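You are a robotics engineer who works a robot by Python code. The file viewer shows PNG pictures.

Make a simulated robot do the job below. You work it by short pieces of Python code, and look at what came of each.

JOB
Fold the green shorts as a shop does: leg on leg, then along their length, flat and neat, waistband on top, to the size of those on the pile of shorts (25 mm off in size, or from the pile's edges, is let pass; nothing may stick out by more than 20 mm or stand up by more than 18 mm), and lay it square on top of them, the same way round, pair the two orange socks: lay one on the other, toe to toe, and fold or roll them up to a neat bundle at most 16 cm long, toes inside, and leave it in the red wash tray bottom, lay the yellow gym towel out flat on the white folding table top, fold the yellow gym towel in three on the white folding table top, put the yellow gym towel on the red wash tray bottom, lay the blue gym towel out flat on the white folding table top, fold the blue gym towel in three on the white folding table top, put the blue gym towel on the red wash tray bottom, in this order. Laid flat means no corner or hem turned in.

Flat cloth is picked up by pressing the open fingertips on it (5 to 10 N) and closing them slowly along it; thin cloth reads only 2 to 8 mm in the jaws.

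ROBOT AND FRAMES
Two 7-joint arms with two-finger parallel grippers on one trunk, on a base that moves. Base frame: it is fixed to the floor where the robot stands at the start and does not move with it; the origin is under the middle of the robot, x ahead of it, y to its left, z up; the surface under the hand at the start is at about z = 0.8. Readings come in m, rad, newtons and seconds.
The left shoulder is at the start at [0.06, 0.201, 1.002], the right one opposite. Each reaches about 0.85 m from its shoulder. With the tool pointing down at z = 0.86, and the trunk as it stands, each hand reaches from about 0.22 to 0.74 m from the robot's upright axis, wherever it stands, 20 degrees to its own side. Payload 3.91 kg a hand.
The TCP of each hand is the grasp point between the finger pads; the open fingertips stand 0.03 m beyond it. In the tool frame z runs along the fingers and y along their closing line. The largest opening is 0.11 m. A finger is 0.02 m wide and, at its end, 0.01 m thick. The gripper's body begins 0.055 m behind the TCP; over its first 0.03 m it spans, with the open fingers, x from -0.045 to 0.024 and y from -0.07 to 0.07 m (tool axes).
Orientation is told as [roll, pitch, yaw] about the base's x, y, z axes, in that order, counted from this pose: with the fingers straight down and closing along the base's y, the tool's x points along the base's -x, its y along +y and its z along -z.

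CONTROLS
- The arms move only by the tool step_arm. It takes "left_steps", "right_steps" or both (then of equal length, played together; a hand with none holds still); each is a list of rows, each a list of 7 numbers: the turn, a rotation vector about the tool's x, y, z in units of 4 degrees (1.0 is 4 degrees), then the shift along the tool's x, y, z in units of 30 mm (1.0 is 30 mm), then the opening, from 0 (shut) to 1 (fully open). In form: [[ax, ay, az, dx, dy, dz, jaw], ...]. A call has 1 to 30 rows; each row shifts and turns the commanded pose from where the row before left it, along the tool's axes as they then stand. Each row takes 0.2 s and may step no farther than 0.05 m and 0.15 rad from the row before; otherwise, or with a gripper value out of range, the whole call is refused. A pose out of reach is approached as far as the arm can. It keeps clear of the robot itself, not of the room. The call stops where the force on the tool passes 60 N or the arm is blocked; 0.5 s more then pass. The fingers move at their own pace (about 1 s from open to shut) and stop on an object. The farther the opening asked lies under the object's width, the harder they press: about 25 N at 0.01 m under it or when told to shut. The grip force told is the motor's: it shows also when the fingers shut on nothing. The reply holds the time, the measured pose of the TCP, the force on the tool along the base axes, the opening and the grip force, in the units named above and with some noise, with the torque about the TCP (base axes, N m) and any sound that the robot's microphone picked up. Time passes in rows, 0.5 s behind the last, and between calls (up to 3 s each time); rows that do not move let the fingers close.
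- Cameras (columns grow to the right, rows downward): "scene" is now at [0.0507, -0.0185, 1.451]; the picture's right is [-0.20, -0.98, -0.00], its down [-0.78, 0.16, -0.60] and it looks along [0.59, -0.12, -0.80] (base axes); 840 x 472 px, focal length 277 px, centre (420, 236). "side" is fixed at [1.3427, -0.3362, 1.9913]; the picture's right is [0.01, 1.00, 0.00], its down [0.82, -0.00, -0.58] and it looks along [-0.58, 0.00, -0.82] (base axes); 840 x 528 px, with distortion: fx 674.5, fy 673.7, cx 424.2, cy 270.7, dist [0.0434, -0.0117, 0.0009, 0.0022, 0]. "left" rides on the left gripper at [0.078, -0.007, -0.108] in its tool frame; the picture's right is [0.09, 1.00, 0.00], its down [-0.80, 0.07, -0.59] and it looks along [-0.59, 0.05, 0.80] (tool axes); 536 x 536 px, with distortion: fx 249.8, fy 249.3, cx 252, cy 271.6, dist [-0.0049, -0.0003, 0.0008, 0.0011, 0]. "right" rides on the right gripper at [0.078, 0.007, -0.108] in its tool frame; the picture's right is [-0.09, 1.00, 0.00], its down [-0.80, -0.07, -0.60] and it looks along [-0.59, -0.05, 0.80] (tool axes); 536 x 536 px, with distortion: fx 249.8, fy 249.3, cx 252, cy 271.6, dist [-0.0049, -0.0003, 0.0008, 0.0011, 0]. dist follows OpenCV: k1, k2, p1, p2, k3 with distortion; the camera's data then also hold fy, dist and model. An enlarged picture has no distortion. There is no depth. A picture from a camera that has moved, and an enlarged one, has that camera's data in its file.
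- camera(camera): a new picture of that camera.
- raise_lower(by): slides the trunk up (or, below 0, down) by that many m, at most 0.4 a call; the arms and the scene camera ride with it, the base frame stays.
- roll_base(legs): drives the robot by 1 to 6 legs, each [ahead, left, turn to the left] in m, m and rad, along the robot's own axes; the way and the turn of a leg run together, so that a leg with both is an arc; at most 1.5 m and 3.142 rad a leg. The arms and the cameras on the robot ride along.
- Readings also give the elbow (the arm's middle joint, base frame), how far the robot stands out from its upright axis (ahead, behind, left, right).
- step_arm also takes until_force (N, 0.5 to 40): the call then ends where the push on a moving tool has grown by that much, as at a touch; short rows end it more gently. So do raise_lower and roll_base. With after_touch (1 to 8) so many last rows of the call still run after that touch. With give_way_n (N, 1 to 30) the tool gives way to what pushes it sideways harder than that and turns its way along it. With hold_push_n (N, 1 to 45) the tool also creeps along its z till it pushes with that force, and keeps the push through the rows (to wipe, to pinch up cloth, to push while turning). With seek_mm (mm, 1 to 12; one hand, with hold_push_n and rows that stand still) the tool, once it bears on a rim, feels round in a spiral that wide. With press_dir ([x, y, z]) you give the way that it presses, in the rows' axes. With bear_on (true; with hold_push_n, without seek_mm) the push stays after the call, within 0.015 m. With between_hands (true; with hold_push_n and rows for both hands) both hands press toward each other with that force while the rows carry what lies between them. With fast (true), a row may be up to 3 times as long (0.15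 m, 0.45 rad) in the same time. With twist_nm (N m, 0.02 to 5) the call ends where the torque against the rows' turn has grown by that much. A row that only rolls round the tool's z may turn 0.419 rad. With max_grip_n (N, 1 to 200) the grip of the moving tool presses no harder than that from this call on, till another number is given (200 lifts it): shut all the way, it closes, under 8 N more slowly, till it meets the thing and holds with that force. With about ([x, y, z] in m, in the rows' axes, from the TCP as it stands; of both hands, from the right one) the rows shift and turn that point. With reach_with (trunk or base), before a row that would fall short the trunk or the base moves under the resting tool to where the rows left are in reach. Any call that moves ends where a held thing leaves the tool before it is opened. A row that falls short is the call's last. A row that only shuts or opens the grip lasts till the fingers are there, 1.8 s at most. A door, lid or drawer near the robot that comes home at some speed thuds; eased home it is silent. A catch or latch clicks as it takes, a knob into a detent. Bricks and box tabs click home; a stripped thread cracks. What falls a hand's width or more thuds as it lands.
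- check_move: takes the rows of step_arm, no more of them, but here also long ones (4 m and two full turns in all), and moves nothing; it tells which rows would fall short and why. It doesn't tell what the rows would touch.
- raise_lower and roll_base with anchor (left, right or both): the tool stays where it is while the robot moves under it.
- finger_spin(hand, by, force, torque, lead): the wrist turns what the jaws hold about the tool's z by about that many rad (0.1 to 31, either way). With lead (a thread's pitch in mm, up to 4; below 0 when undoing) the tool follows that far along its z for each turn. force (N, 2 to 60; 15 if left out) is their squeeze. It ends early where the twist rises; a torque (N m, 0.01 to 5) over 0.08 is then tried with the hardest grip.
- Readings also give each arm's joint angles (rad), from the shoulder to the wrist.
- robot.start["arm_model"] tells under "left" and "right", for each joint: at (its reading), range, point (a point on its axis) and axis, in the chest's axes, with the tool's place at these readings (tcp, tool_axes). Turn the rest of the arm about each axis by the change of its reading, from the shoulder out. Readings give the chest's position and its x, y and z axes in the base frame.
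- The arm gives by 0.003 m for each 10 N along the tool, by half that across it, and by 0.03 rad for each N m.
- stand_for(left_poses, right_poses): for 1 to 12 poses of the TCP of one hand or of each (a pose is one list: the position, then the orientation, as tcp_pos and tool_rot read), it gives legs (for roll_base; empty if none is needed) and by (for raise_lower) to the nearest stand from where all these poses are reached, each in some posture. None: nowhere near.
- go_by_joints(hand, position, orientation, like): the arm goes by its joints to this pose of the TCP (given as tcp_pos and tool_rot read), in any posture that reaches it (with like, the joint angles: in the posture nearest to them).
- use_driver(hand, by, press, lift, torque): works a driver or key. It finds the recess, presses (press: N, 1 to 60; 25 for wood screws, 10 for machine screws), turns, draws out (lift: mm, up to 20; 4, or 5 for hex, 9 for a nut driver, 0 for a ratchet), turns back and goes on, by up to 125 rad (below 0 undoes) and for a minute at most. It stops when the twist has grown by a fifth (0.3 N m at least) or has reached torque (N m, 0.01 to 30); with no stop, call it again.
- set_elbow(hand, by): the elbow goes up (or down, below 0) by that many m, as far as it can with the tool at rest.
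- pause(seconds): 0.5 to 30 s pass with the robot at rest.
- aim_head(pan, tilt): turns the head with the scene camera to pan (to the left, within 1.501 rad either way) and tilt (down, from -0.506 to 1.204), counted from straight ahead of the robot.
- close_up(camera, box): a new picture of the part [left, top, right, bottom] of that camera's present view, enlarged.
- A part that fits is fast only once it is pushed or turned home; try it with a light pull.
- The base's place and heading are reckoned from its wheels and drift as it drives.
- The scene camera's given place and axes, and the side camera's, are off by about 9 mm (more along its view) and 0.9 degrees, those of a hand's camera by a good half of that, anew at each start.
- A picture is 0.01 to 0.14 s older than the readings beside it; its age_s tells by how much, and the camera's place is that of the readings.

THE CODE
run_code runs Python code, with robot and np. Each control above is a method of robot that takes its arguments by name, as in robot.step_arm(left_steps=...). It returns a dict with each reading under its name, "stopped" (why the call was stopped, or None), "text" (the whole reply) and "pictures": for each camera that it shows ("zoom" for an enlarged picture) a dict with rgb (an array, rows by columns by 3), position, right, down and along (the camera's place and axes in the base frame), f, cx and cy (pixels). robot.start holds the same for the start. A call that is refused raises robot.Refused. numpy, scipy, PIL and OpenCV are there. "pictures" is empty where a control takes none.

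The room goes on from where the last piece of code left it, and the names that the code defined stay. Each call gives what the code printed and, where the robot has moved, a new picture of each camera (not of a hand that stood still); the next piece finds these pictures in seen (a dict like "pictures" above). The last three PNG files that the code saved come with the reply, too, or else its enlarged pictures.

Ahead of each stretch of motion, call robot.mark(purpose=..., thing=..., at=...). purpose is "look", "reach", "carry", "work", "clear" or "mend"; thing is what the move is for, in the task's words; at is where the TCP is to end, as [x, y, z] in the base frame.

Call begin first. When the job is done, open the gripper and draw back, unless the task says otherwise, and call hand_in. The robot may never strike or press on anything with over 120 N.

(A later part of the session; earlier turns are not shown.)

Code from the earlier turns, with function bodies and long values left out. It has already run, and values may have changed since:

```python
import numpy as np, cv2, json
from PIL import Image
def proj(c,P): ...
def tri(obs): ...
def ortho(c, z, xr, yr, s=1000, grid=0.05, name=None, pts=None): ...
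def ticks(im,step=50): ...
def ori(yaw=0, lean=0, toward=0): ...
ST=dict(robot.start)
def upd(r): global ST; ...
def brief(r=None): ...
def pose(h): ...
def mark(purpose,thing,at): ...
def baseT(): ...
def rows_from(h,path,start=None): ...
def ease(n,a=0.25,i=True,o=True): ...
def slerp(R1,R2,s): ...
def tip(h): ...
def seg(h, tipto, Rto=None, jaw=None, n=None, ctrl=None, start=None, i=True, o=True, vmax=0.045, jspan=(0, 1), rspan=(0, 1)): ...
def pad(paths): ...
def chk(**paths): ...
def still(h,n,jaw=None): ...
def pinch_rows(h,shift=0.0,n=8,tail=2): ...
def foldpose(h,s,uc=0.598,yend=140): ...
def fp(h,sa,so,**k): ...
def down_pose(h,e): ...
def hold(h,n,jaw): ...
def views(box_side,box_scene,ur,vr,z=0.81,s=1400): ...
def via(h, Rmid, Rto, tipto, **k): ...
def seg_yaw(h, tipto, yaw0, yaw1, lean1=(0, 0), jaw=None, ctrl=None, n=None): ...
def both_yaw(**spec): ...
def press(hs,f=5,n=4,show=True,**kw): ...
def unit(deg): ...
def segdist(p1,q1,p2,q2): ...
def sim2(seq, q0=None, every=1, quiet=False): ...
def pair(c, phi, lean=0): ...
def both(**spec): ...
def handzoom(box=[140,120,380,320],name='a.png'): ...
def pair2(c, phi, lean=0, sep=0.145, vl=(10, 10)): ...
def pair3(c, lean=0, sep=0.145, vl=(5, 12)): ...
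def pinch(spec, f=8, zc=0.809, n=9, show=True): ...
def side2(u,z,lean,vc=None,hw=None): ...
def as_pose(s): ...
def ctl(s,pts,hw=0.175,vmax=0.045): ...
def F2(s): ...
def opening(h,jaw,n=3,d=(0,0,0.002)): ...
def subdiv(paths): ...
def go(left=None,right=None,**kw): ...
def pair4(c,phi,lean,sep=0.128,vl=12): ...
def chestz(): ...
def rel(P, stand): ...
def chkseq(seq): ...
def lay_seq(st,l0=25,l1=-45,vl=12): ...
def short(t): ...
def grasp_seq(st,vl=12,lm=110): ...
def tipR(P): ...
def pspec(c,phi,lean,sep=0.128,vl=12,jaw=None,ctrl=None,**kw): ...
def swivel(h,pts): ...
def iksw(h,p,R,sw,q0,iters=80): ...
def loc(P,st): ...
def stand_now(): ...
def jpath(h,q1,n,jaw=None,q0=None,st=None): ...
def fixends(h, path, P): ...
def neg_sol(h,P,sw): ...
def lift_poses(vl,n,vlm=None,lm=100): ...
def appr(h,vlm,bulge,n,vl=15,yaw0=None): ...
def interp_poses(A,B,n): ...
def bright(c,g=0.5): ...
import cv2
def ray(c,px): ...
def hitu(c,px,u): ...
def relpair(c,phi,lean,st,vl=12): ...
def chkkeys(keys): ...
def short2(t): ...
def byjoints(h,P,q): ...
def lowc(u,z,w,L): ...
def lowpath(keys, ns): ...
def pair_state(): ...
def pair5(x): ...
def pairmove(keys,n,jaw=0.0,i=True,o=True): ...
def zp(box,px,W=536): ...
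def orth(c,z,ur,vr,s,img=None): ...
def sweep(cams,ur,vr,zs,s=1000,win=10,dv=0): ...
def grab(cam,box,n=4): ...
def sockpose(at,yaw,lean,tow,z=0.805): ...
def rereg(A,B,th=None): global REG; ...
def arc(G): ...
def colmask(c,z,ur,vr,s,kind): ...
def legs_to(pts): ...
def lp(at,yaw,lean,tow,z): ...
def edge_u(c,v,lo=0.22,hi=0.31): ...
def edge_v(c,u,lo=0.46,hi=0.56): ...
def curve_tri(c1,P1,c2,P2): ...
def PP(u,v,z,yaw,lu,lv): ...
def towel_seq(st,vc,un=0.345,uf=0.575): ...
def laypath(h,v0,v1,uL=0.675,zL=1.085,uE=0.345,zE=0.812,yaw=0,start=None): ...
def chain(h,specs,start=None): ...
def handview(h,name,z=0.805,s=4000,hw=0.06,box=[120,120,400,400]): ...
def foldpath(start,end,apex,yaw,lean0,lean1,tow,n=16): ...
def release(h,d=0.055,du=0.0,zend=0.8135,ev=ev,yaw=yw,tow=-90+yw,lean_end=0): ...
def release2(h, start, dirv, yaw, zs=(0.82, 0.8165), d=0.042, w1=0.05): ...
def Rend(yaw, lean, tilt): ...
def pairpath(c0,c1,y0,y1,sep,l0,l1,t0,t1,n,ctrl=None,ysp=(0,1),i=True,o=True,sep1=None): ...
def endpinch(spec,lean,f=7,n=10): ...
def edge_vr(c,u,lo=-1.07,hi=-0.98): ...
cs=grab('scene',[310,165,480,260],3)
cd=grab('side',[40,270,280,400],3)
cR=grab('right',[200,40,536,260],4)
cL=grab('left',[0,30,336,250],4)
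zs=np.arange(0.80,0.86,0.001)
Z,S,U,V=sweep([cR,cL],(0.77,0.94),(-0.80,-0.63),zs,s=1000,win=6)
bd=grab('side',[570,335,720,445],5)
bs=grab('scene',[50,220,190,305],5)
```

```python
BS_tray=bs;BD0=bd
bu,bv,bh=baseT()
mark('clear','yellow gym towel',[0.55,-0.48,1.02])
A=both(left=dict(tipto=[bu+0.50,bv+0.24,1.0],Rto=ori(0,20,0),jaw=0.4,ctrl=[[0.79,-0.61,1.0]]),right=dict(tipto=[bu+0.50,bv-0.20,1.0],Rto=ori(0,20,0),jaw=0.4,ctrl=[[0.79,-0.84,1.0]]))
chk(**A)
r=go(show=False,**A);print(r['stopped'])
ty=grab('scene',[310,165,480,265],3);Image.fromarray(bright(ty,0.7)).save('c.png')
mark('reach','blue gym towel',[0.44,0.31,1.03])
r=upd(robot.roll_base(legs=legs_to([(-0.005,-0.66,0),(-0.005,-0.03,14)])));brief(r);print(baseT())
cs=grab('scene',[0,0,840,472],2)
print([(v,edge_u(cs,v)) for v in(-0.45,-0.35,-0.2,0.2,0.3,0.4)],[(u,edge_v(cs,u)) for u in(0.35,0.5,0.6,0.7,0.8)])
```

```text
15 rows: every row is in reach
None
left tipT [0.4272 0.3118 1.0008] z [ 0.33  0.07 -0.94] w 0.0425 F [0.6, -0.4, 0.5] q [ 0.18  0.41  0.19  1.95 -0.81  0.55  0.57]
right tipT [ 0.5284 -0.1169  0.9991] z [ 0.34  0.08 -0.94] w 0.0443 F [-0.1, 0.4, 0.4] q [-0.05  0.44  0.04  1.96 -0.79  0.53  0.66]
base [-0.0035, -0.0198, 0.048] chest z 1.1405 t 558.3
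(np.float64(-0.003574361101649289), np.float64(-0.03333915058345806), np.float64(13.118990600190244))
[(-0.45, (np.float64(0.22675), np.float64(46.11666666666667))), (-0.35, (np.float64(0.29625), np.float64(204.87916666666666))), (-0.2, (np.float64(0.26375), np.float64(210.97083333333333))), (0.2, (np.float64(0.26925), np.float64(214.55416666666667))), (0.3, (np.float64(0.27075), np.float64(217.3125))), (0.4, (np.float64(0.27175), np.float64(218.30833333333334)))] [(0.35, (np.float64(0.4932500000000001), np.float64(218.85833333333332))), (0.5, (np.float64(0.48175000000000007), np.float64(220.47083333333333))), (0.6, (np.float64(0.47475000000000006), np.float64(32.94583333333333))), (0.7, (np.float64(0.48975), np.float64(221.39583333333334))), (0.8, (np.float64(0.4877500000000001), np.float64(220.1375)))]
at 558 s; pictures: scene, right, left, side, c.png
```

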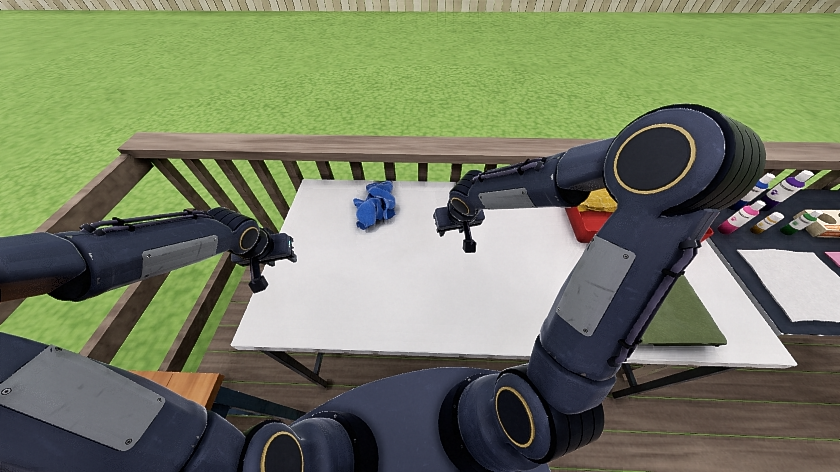

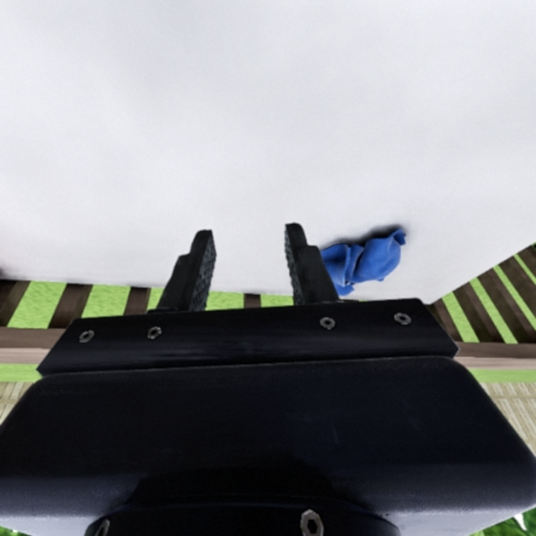

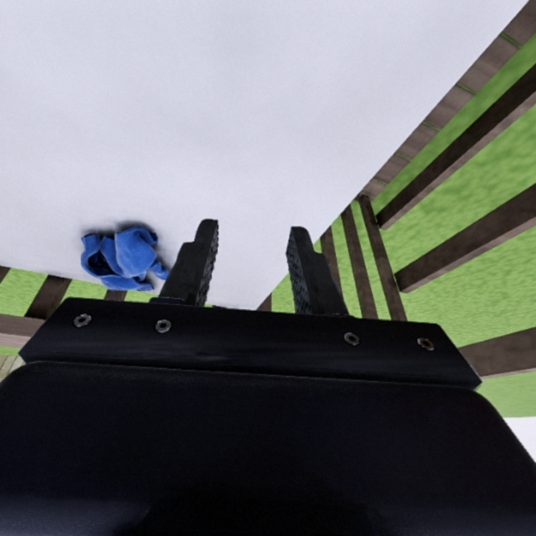

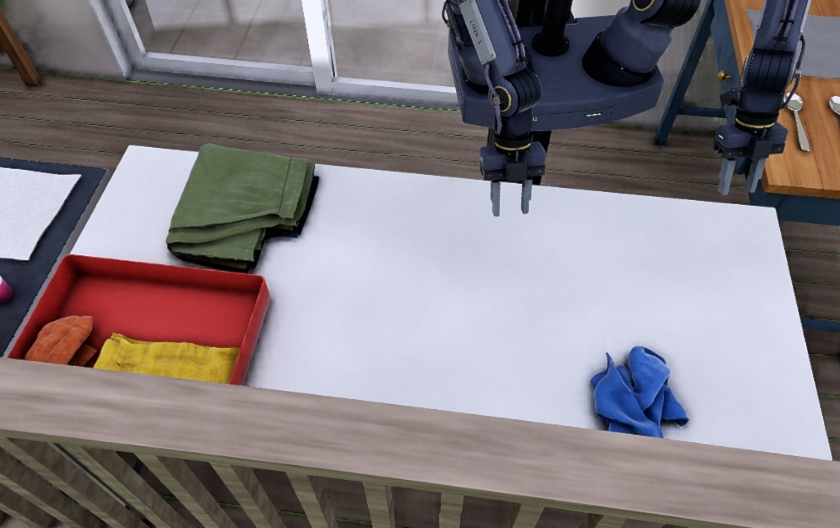

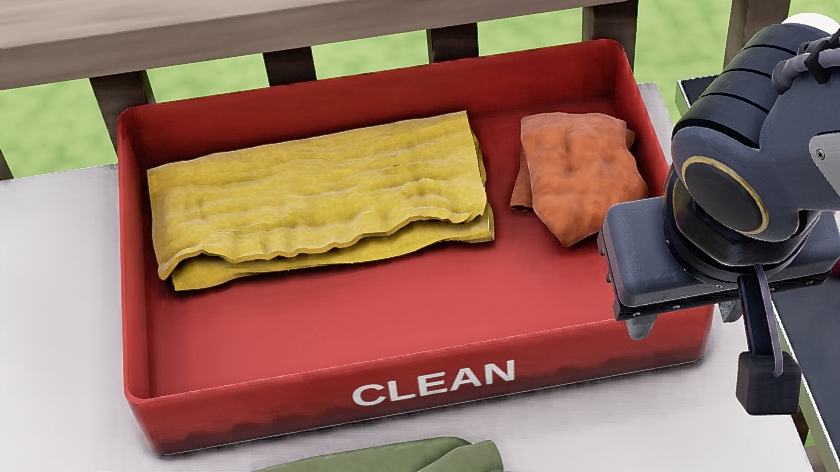

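```python
c1=grab('scene',[210,290,420,380],3);c2=grab('scene',[420,320,560,380],3);c3=grab('scene',[220,170,340,260],3)
e1=[(v,edge_u(c1,v)[0]) for v in(0.15,0.25,0.35,0.42)];e2=[(v,edge_u(c2,v)[0]) for v in(-0.1,-0.2,-0.27)];e3=[(u,edge_v(c1,u,0.44,0.54)[0]) for u in(0.3,0.35)]+[(u,edge_v(c3,u,0.44,0.54)[0]) for u in(0.72,0.8,0.88)]
print(e1,e2,e3)
```

```text
[(0.15, np.float64(0.26725)), (0.25, np.float64(0.26825)), (0.35, np.float64(0.27125)), (0.42, np.float64(0.27125))] [(-0.1, np.float64(0.26425)), (-0.2, np.float64(0.26325)), (-0.27, np.float64(0.26125))] [(0.3, np.float64(0.49225)), (0.35, np.float64(0.49175)), (0.72, np.float64(0.48625)), (0.8, np.float64(0.48525)), (0.88, np.float64(0.48375))]
at 558 s; pictures: 1048_zoom.png, 1049_zoom.png, 1050_zoom.png
```

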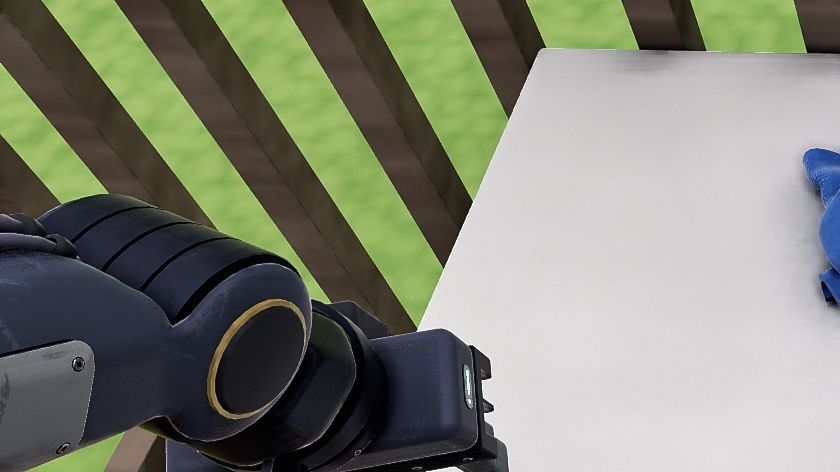

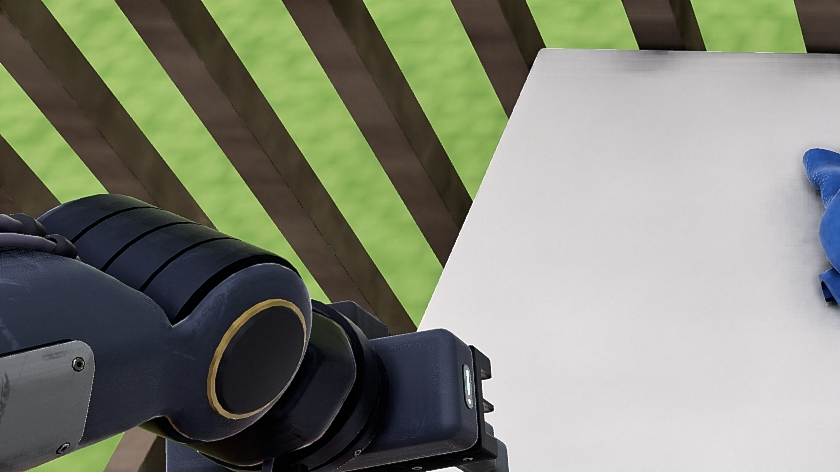

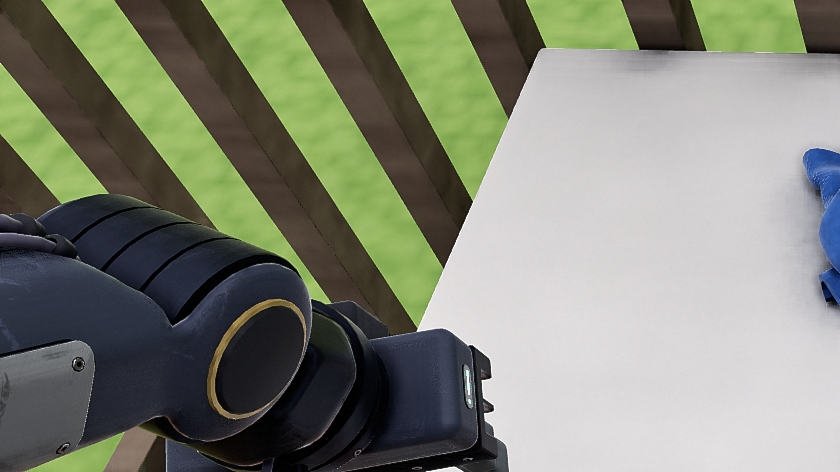

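```python
f=rereg([[0.261,0.510]],[[0.2724,0.4926]],th=-0.83)
bs=grab('scene',[315,172,440,242],5);bd=grab('side',[570,335,720,445],5);bl=grab('left',[65,205,185,315],5);br=grab('right',[300,205,420,315],5)
Image.fromarray(ticks(bright(bs,0.6))).save('a.png');Image.fromarray(ticks(bright(bl,0.6))).save('b.png');Image.fromarray(ticks(bright(br,0.6))).save('c.png')
```

```text
dth -0.83 shift [ 0.0114 -0.0174] base [-0.007 -0.02  13.949]
at 558 s; pictures: a.png, b.png, c.png
```

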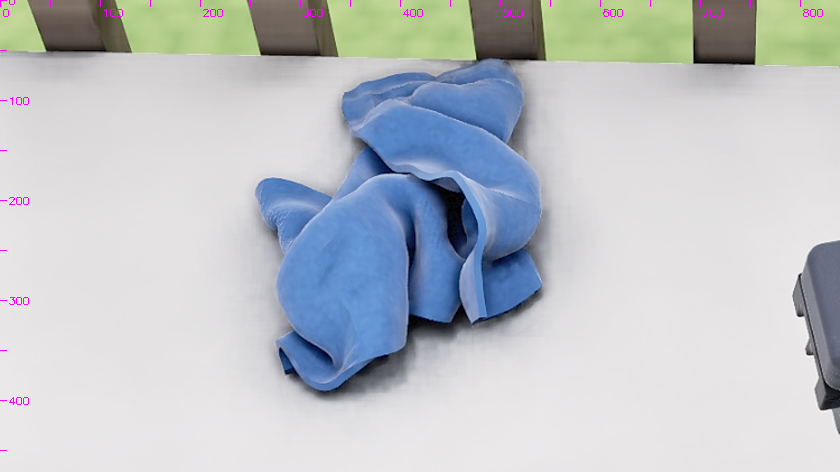

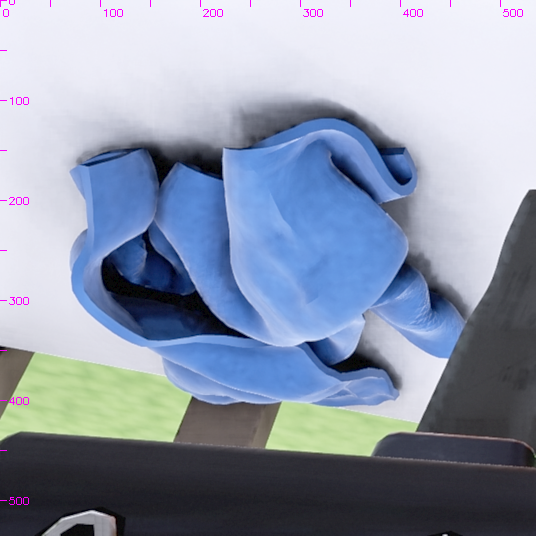

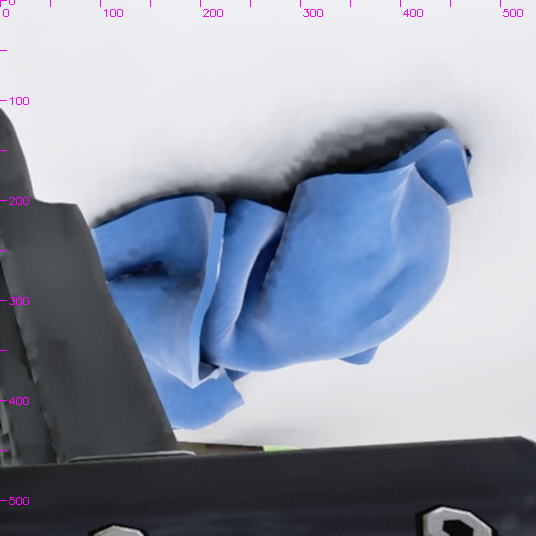

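```python
print('A',tri([(bs,(476,321)),(bd,(242,87)),(bl,(76,165))]))
print('B',tri([(bs,(286,374)),(bl,(405,149)),(br,(470,152))]))
print('hem top near B',tri([(bs,(328,390)),(bl,(330,122)),(br,(447,130))]))
print('curl left',tri([(bs,(278,341)),(bl,(412,190)),(br,(470,195))]))
print('fold right',tri([(bs,(541,289)),(bd,(163,229))]))
print('pleat',tri([(bs,(405,346)),(bl,(225,149)),(br,(298,182))]))
print('ridge A',tri([(bs,(460,179)),(bl,(150,345)),(br,(197,385))]))
z1=grab('left',[125,222,170,262],5);z2=grab('right',[380,222,420,262],5);z3=grab('scene',[345,212,385,237],5)
Image.fromarray(ticks(bright(z1,0.5))).save('a.png');Image.fromarray(ticks(bright(z2,0.5))).save('b.png');Image.fromarray(ticks(bright(z3,0.5))).save('c.png')
```

```text
A (array([0.7072, 0.1171, 0.8353]), [0.0025, 0.0013, 0.002])
B (array([0.6939, 0.2273, 0.802 ]), [0.0005, 0.0007, 0.001])
hem top near B (array([0.6769, 0.2004, 0.8101]), [0.001, 0.0006, 0.0005])
curl left (array([0.7076, 0.2327, 0.8127]), [0.0011, 0.0016, 0.0014])
fold right (array([0.7593, 0.0911, 0.803 ]), [0.0002, 0.0002])
pleat (array([0.7116, 0.16  , 0.8097]), [0.0029, 0.0009, 0.0026])
ridge A (array([0.7876, 0.1369, 0.8645]), [0.0034, 0.002, 0.0018])
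at 558 s; pictures: a.png, b.png, c.png
```

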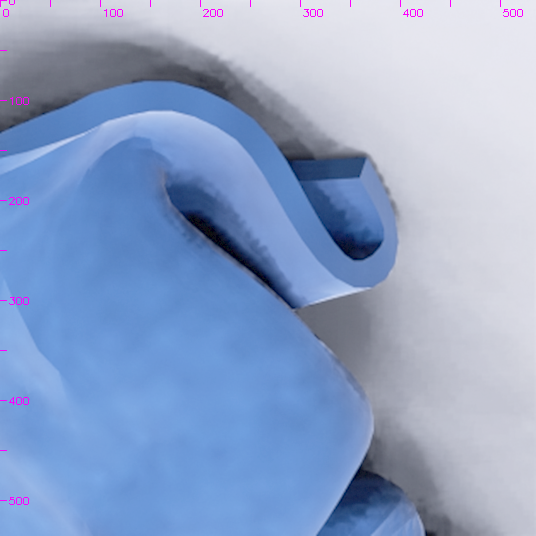

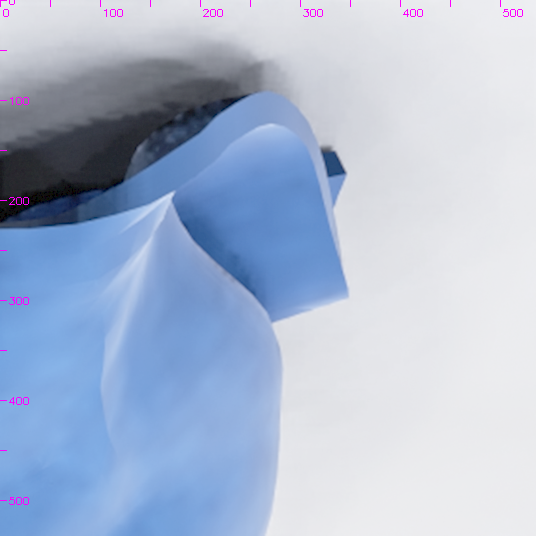

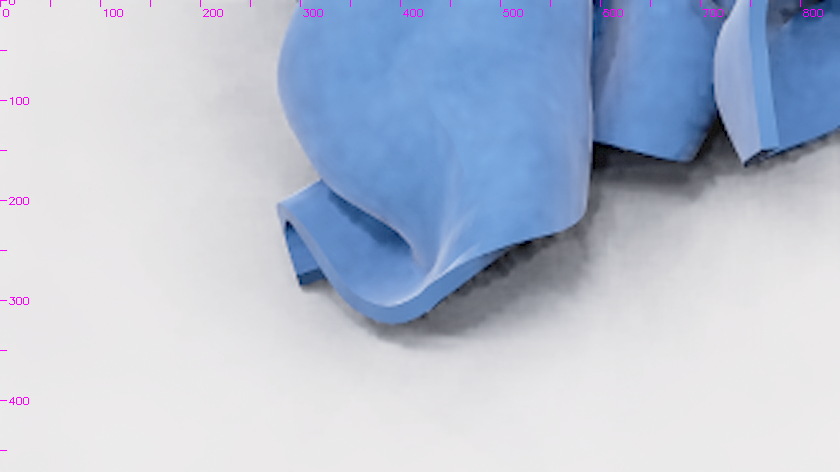

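```python
z1=grab('left',[72,225,122,275],5);z2=grab('right',[322,235,372,285],5);z3=grab('scene',[368,200,404,224],5);z4=grab('side',[585,345,640,385],5)
Image.fromarray(np.hstack([ticks(bright(z1,0.5)),ticks(bright(z2,0.5))])).save('a.png');Image.fromarray(ticks(bright(z3,0.5))).save('b.png');Image.fromarray(ticks(bright(z4,0.5))).save('c.png')
```

```text
at 558 s; pictures: a.png, b.png, c.png
```

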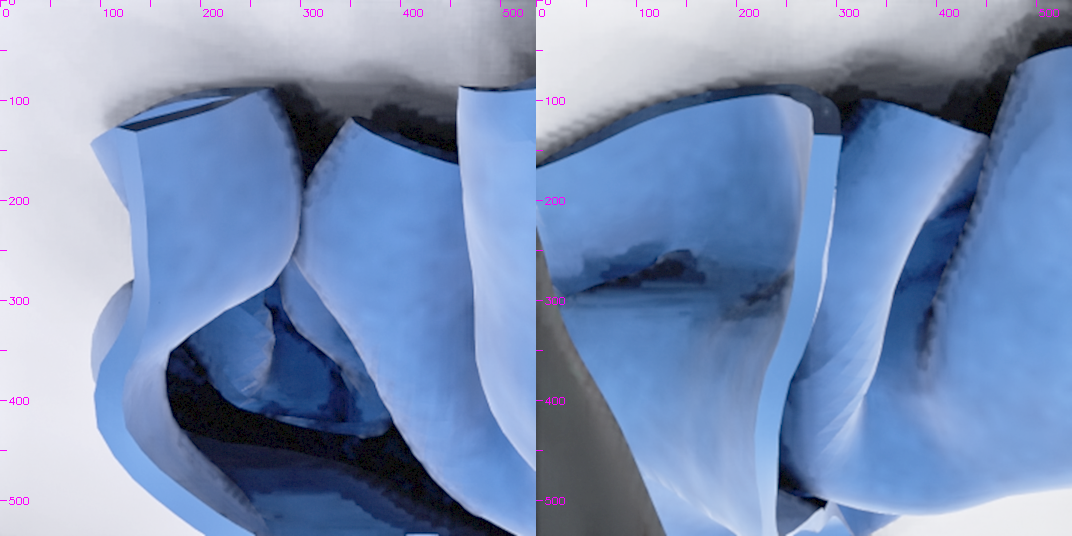

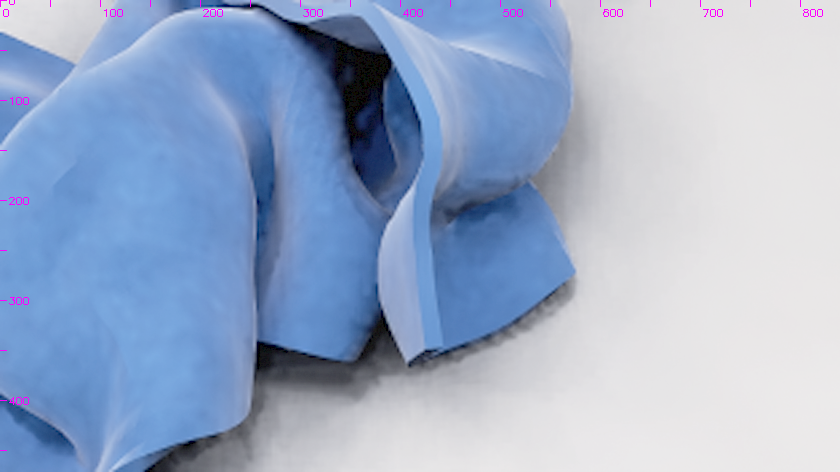

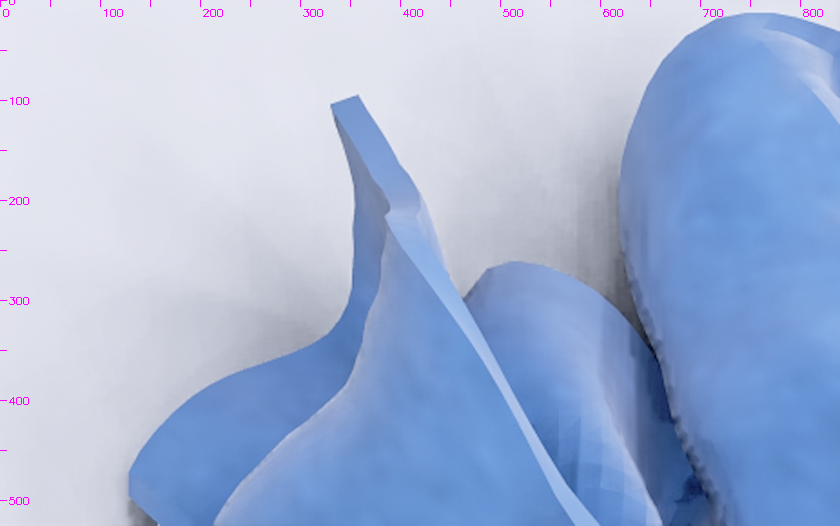

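```python
print('A',tri([(z1,(128,129)),(z2,(291,134)),(z3,(434,348)),(z4,(345,100))]))
print('A lr',tri([(z1,(128,129)),(z2,(291,134))]))
print('top edge');curve_tri(z2,[(288,200),(277,280),(258,340),(238,400),(230,470)],z1,[(128,129),(136,200),(142,280),(128,335),(110,390),(118,440),(170,490)])
print('low edge');curve_tri(z2,[(285,105),(255,90),(200,92),(100,115),(20,150)],z4,[(345,100),(352,200),(350,300),(320,340),(220,378),(160,430),(130,480)])
print('pleat',tri([(z1,(353,117)),(z2,(328,101)),(z3,(355,360))]))
print('pleat top');curve_tri(z3,[(378,290),(385,225),(352,170),(335,90)],z1,[(353,117),(310,180),(300,260),(350,340),(390,420)])
```

```text
A (array([0.7092, 0.1161, 0.835 ]), [0.0014, 0.0013, 0.0006, 0.0012])
A lr (array([0.7114, 0.1163, 0.833 ]), [0.0004, 0.0004])
top edge
(288, 200) [0.7201 0.1185 0.8401] 0.0001
(277, 280) [0.7313 0.1203 0.8484] 0.0
(258, 340) [0.7392 0.1191 0.8554] 0.0
(238, 400) [0.7474 0.118  0.8622] 0.0
(230, 470) [0.7622 0.123  0.8665] 0.0001
low edge
(285, 105) [0.7147 0.1193 0.8242] 0.0
(255, 90) [0.7239 0.1215 0.8131] 0.0
(200, 92) [0.7329 0.1172 0.8065] 0.0001
(100, 115) [0.7416 0.1025 0.8063] 0.0
(20, 150) [0.754  0.0928 0.8055] 0.0
pleat (array([0.7287, 0.1392, 0.8087]), [0.0005, 0.0007, 0.0002])
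pleat top
(378, 290) [0.7406 0.1341 0.8199] 0.0
(385, 225) [0.757  0.1338 0.8244] 0.0
(352, 170) [0.7682 0.1422 0.8313] 0.0001
(335, 90) [0.7888 0.147  0.8341] 0.0023
at 558 s; pictures: none, as the robot has not moved
```

```python
RA=Rend(3,30,0);gA=np.array([0.7305,0.1185,0.8235]);pre=gA-RA[:,2]*0.045
a=seg('right',pre,RA,jaw=0.021/0.11,ctrl=[pre-RA[:,2]*0.08])
b=seg('right',gA,RA,start=a[-1],n=4)
c=seg('right',[0.50,-0.19,0.88],Rend(-20,15,10),jaw=0,start=b[-1],ctrl=[[0.70,0.10,0.93],[0.58,-0.05,0.92]],n=12)
chk(right=a+b+c)
mark('reach','corner of the blue gym towel',b[-1][0])
r=go(right=a)
z=grab('right',[150,150,350,350],3);im=bright(z,0.6).copy()
for q in proj(z,[[0.7102,0.1162,0.834],[0.7313,0.1203,0.8484],[0.7239,0.1215,0.8131]]):cv2.circle(im,(int(q[0]),int(q[1])),3,(255,0,0),-1)
for q in proj(z,[gA+RA[:,1]*s*0.0105+RA[:,0]*d for s in(-1,1) for d in(-0.01,0.01)]):cv2.circle(im,(int(q[0]),int(q[1])),3,(255,0,255),-1)
Image.fromarray(im).save('a.png')
```

```text
30 rows: every row is in reach
left tipT [0.4184 0.3331 1.0004] z [ 0.33  0.08 -0.94] w 0.0425 F [0.4, -0.3, 0.0] q [ 0.18  0.41  0.19  1.96 -0.81  0.55  0.57]
right tipT [0.7079 0.1183 0.8619] z [ 0.5   0.03 -0.87] w 0.0223 F [-0.1, -0.2, 0.8] q [-0.32  1.36 -0.11  0.92 -0.82  0.62  1.03]
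base [-0.0035, -0.0197, 0.048] chest z 1.1405 t 561.4
  right miss mm [-0.1  1.  -0.6] deg 0.1
at 561 s; pictures: scene, right, side, a.png
```

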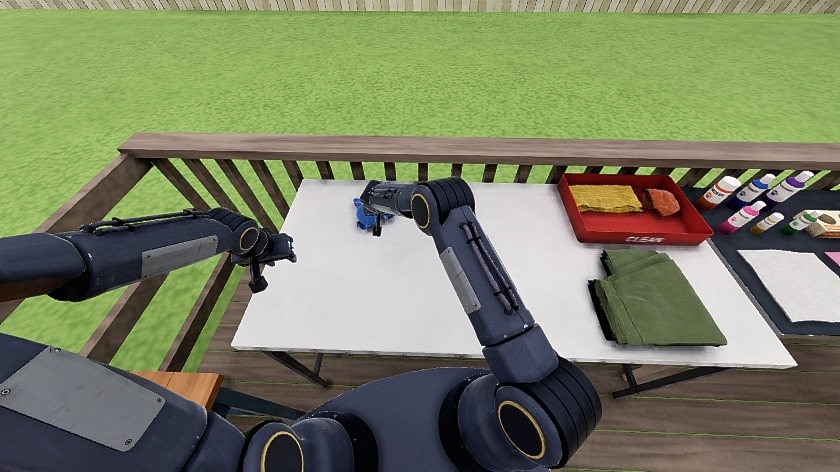

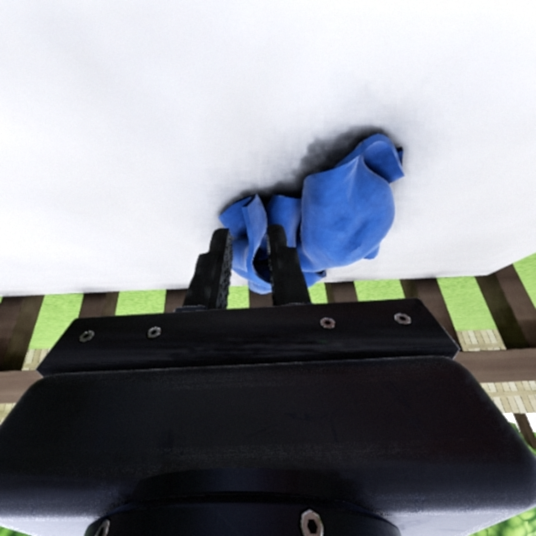

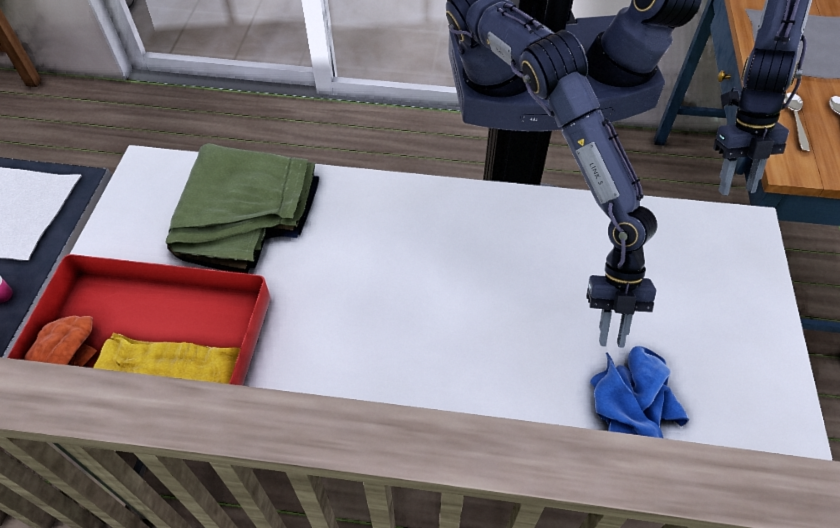

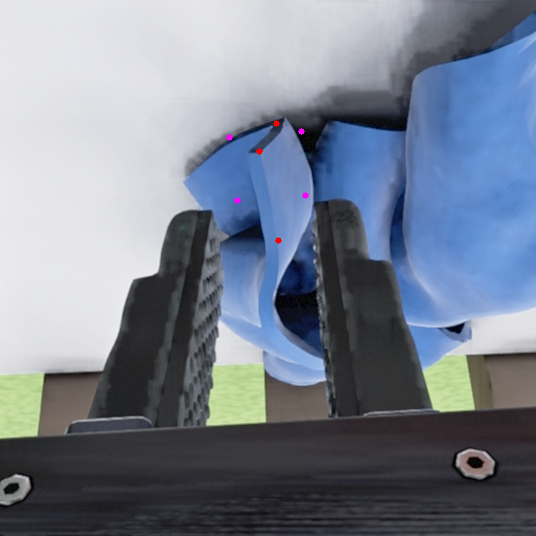

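```python
b=seg('right',gA+[0,0.0015,0],RA,n=4)
b+=[(b[-1][0],RA,j) for j in(0.1,0,0,0)]
r=go(right=b);print(ST['right_gripper_force'])
z=grab('right',[150,150,350,350],3);Image.fromarray(bright(z,0.6)).save('a.png')
```

```text
left tipT [0.4184 0.333  1.0004] z [ 0.33  0.08 -0.94] w 0.0425 F [0.4, -0.6, 0.3] q [ 0.18  0.41  0.19  1.96 -0.81  0.55  0.57]
right tipT [0.7305 0.1196 0.8238] z [ 0.5   0.02 -0.87] w 0.0036 F [-0.4, -0.3, 1.1] q [-0.26  1.51 -0.08  0.72 -0.8   0.65  0.96]
base [-0.0035, -0.0197, 0.048] chest z 1.1405 t 573.1
  right miss mm [-0.  -0.4  0.3] deg 0.2
7.1
at 573 s; pictures: scene, right, side, a.png
```

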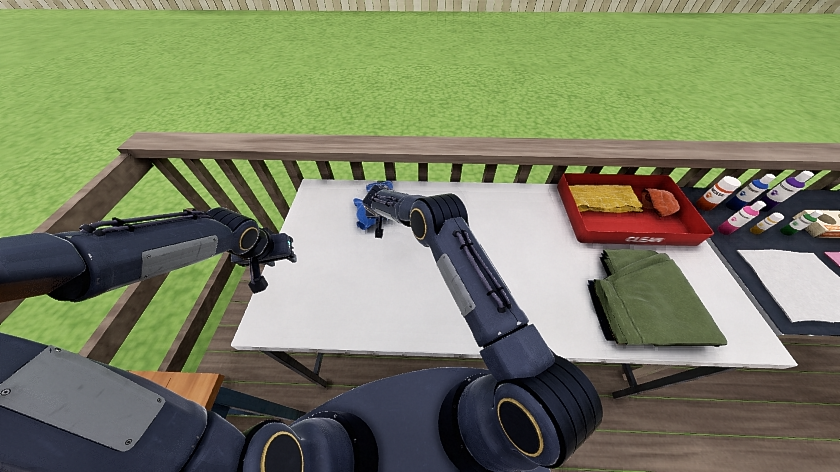

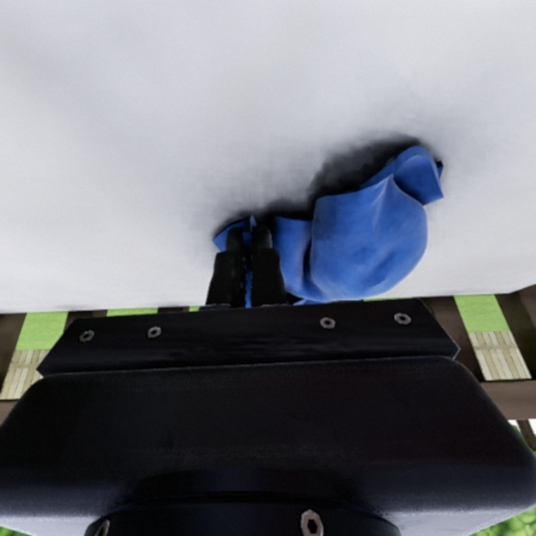

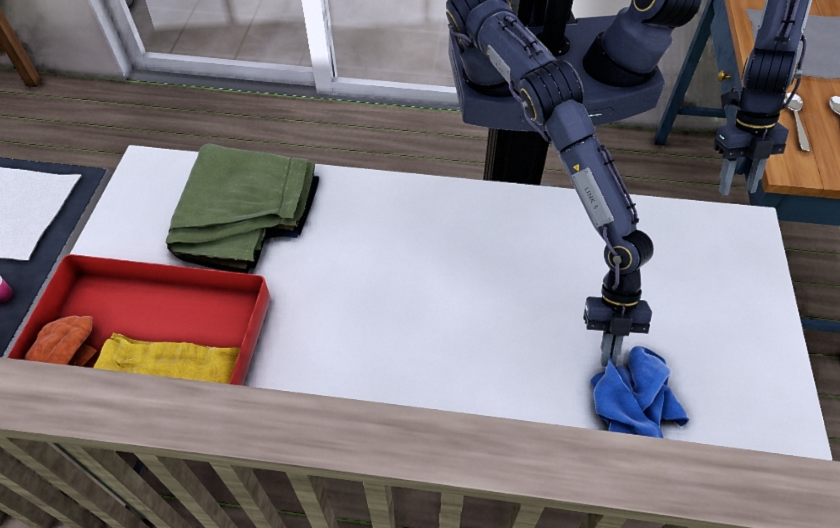

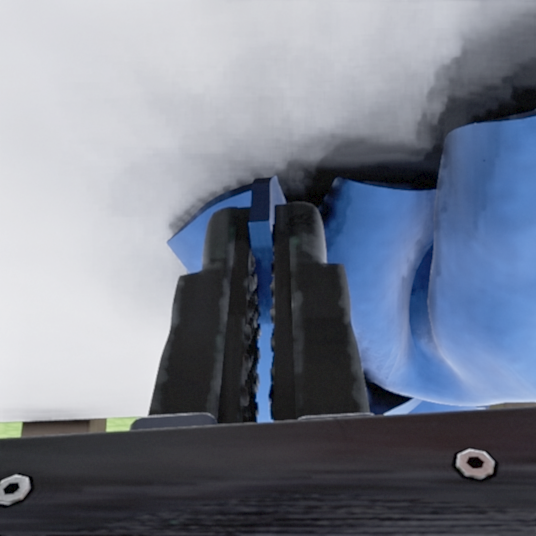

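```python
hr=[(*pose('right'),0.0)]*2
c=seg('right',[0.50,-0.19,0.88],Rend(-20,15,10),jaw=0,ctrl=[[0.70,0.10,0.94],[0.58,-0.05,0.93]],vmax=0.036)
mark('work','draw the blue gym towel out',c[-1][0])
r=go(right=hr+c);print(ST['right_gripper_force'])
cs=grab('scene',[320,165,520,285],3);cd=grab('side',[430,235,720,445],3)
Image.fromarray(ticks(bright(cs,0.6))).save('a.png');Image.fromarray(ticks(bright(cd,0.6))).save('b.png')
```

```text
left tipT [0.4186 0.3324 1.0004] z [ 0.33  0.08 -0.94] w 0.0425 F [0.5, -0.1, 0.0] q [ 0.18  0.41  0.19  1.95 -0.81  0.56  0.57]
right tipT [ 0.4994 -0.1901  0.8787] z [ 0.3   0.08 -0.95] w 0.0036 F [0.1, 0.7, 0.8] q [ 0.01  0.64 -0.33  2.09 -0.86  0.06  1.12]
base [-0.0035, -0.0197, 0.048] chest z 1.1398 t 577.7
  right miss mm [-0.7 -0.1 -1.3] deg 0.2
7.7
at 578 s; pictures: scene, right, side, a.png, b.png
```

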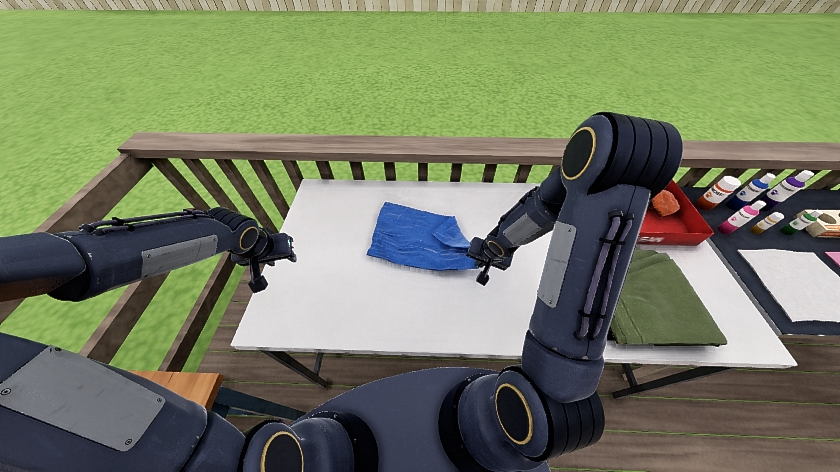

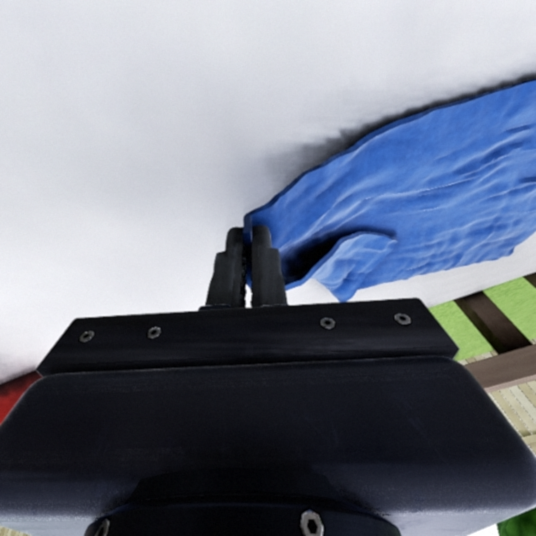

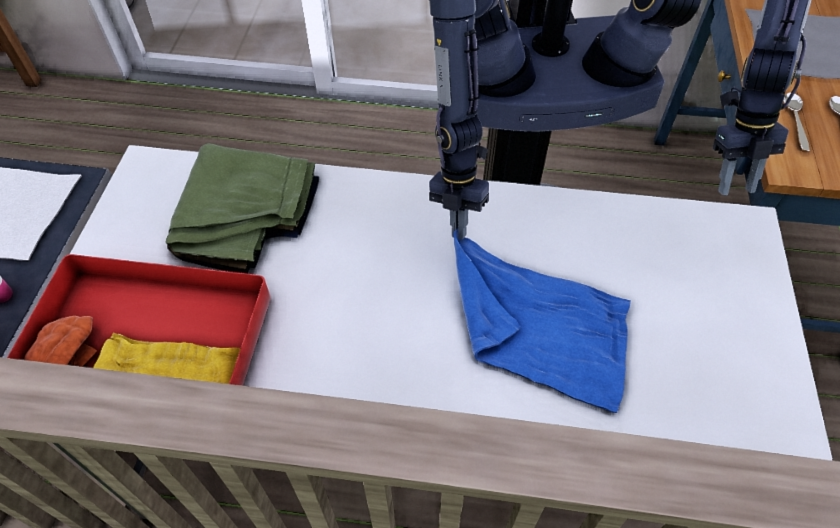

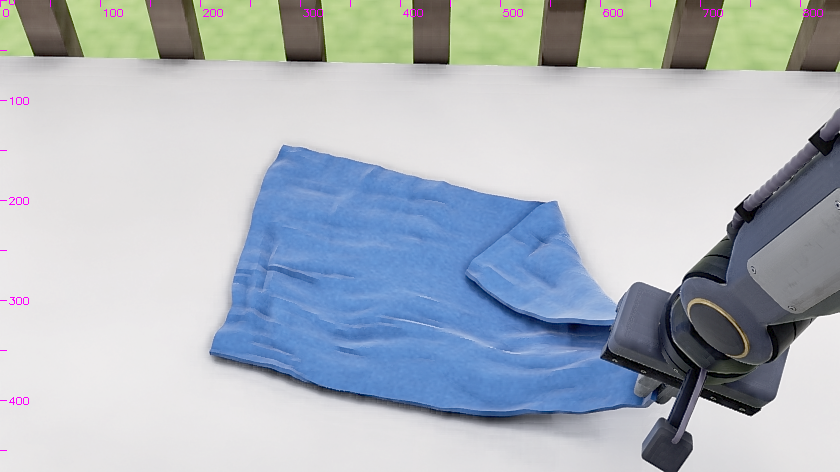

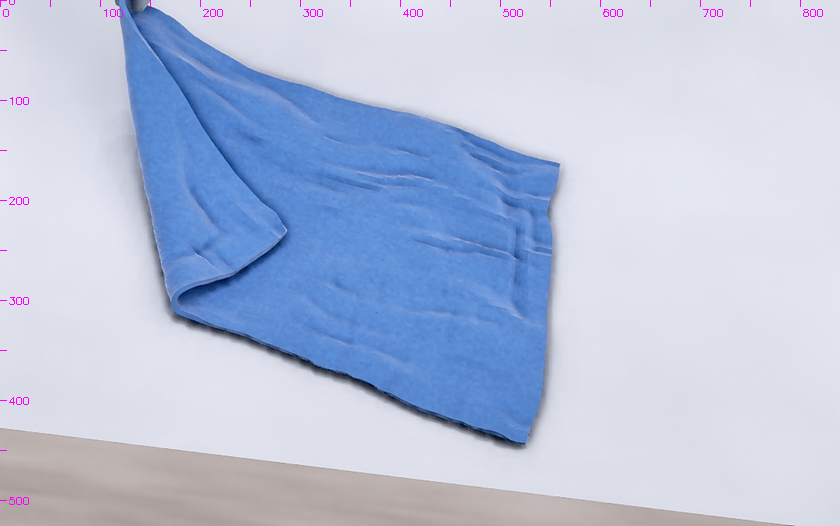

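```python
ortho(cs,0.805,(0.45,0.92),(-0.25,0.28),1500,name='a.png');ortho(cd,0.805,(0.45,0.92),(-0.25,0.28),1500,name='b.png')
print('B',tri([(cs,(210,352)),(cd,(559,165))]),'C',tri([(cs,(283,146)),(cd,(525,441))]),'D',tri([(cs,(467,273)),(cd,(287,232))]),'F',tri([(cs,(555,202)),(cd,(172,305))]))
```

```text
B (array([0.5676, 0.1722, 0.8125]), [0.0003, 0.0003]) C (array([0.8167, 0.1367, 0.8121]), [0.0001, 0.0001]) D (array([ 0.6607, -0.0479,  0.8126]), [0.0007, 0.0007]) F (array([ 0.7424, -0.1321,  0.8202]), [0.0009, 0.0009])
at 578 s; pictures: a.png, b.png
```

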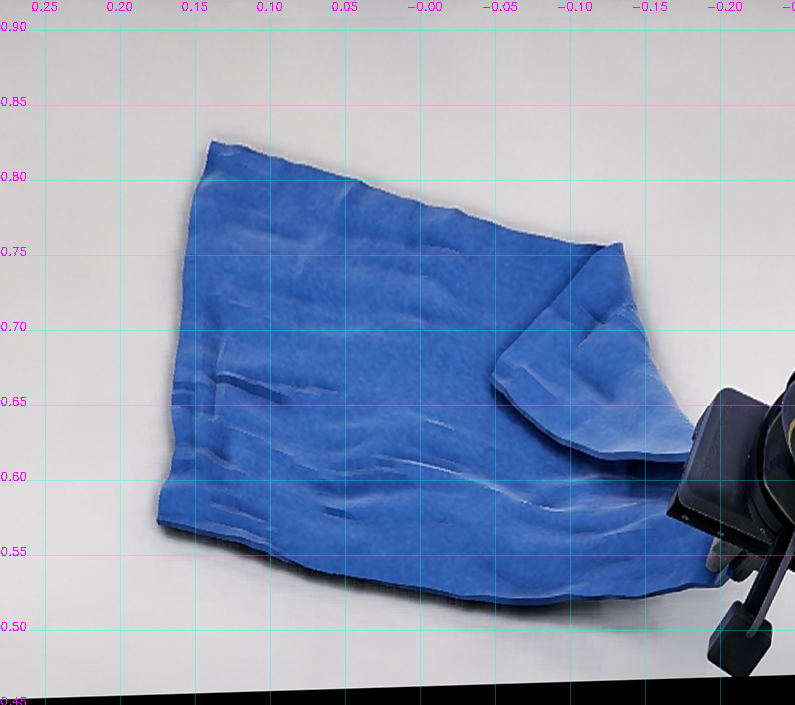

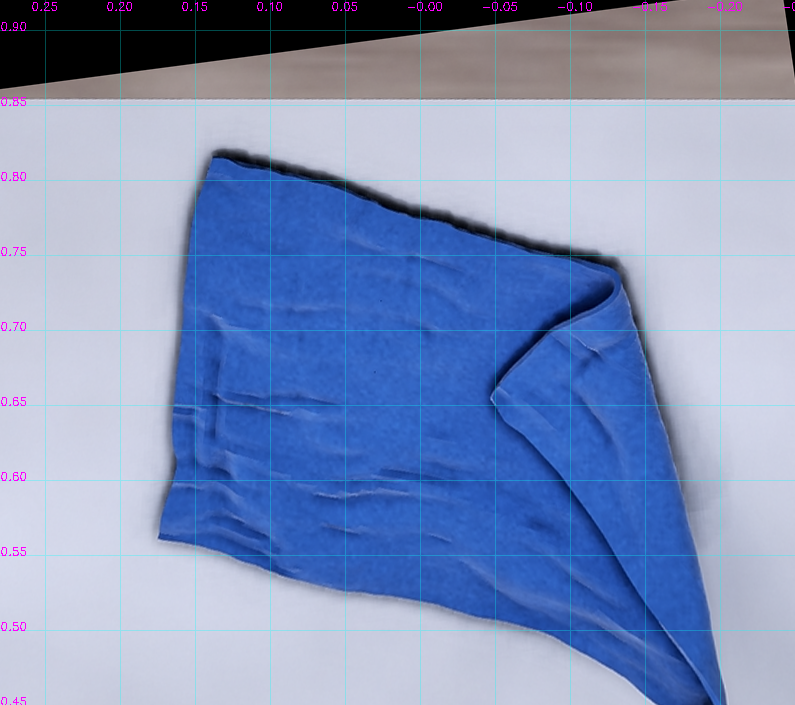

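```python
RB=Rend(-10,0,-3);gB=np.array([0.586,0.156,0.823])
a=seg('left',gB,RB,jaw=0.036/0.11,ctrl=[gB+[-0.01,0.01,0.08]])
chk(left=a)
mark('reach','second corner of the blue gym towel',gB+[0,0,0.015])
r=go(left=a);handview('left','a.png');
```

```text
13 rows: every row is in reach
left tipT [0.5858 0.1544 0.8229] z [-0.01 -0.05 -1.  ] w 0.0364 F [0.3, -0.6, 0.3] q [-0.09  1.39  0.32  0.9  -0.71  1.06  0.16]
right tipT [ 0.4997 -0.1907  0.8786] z [ 0.3   0.08 -0.95] w 0.0036 F [0.0, 0.8, 0.6] q [ 0.01  0.64 -0.33  2.09 -0.86  0.06  1.13]
base [-0.0035, -0.0197, 0.048] chest z 1.1398 t 581.1
  left miss mm [-0.2 -1.6 -0.1] deg 0.2
at 581 s; pictures: scene, left, side, a.png
```

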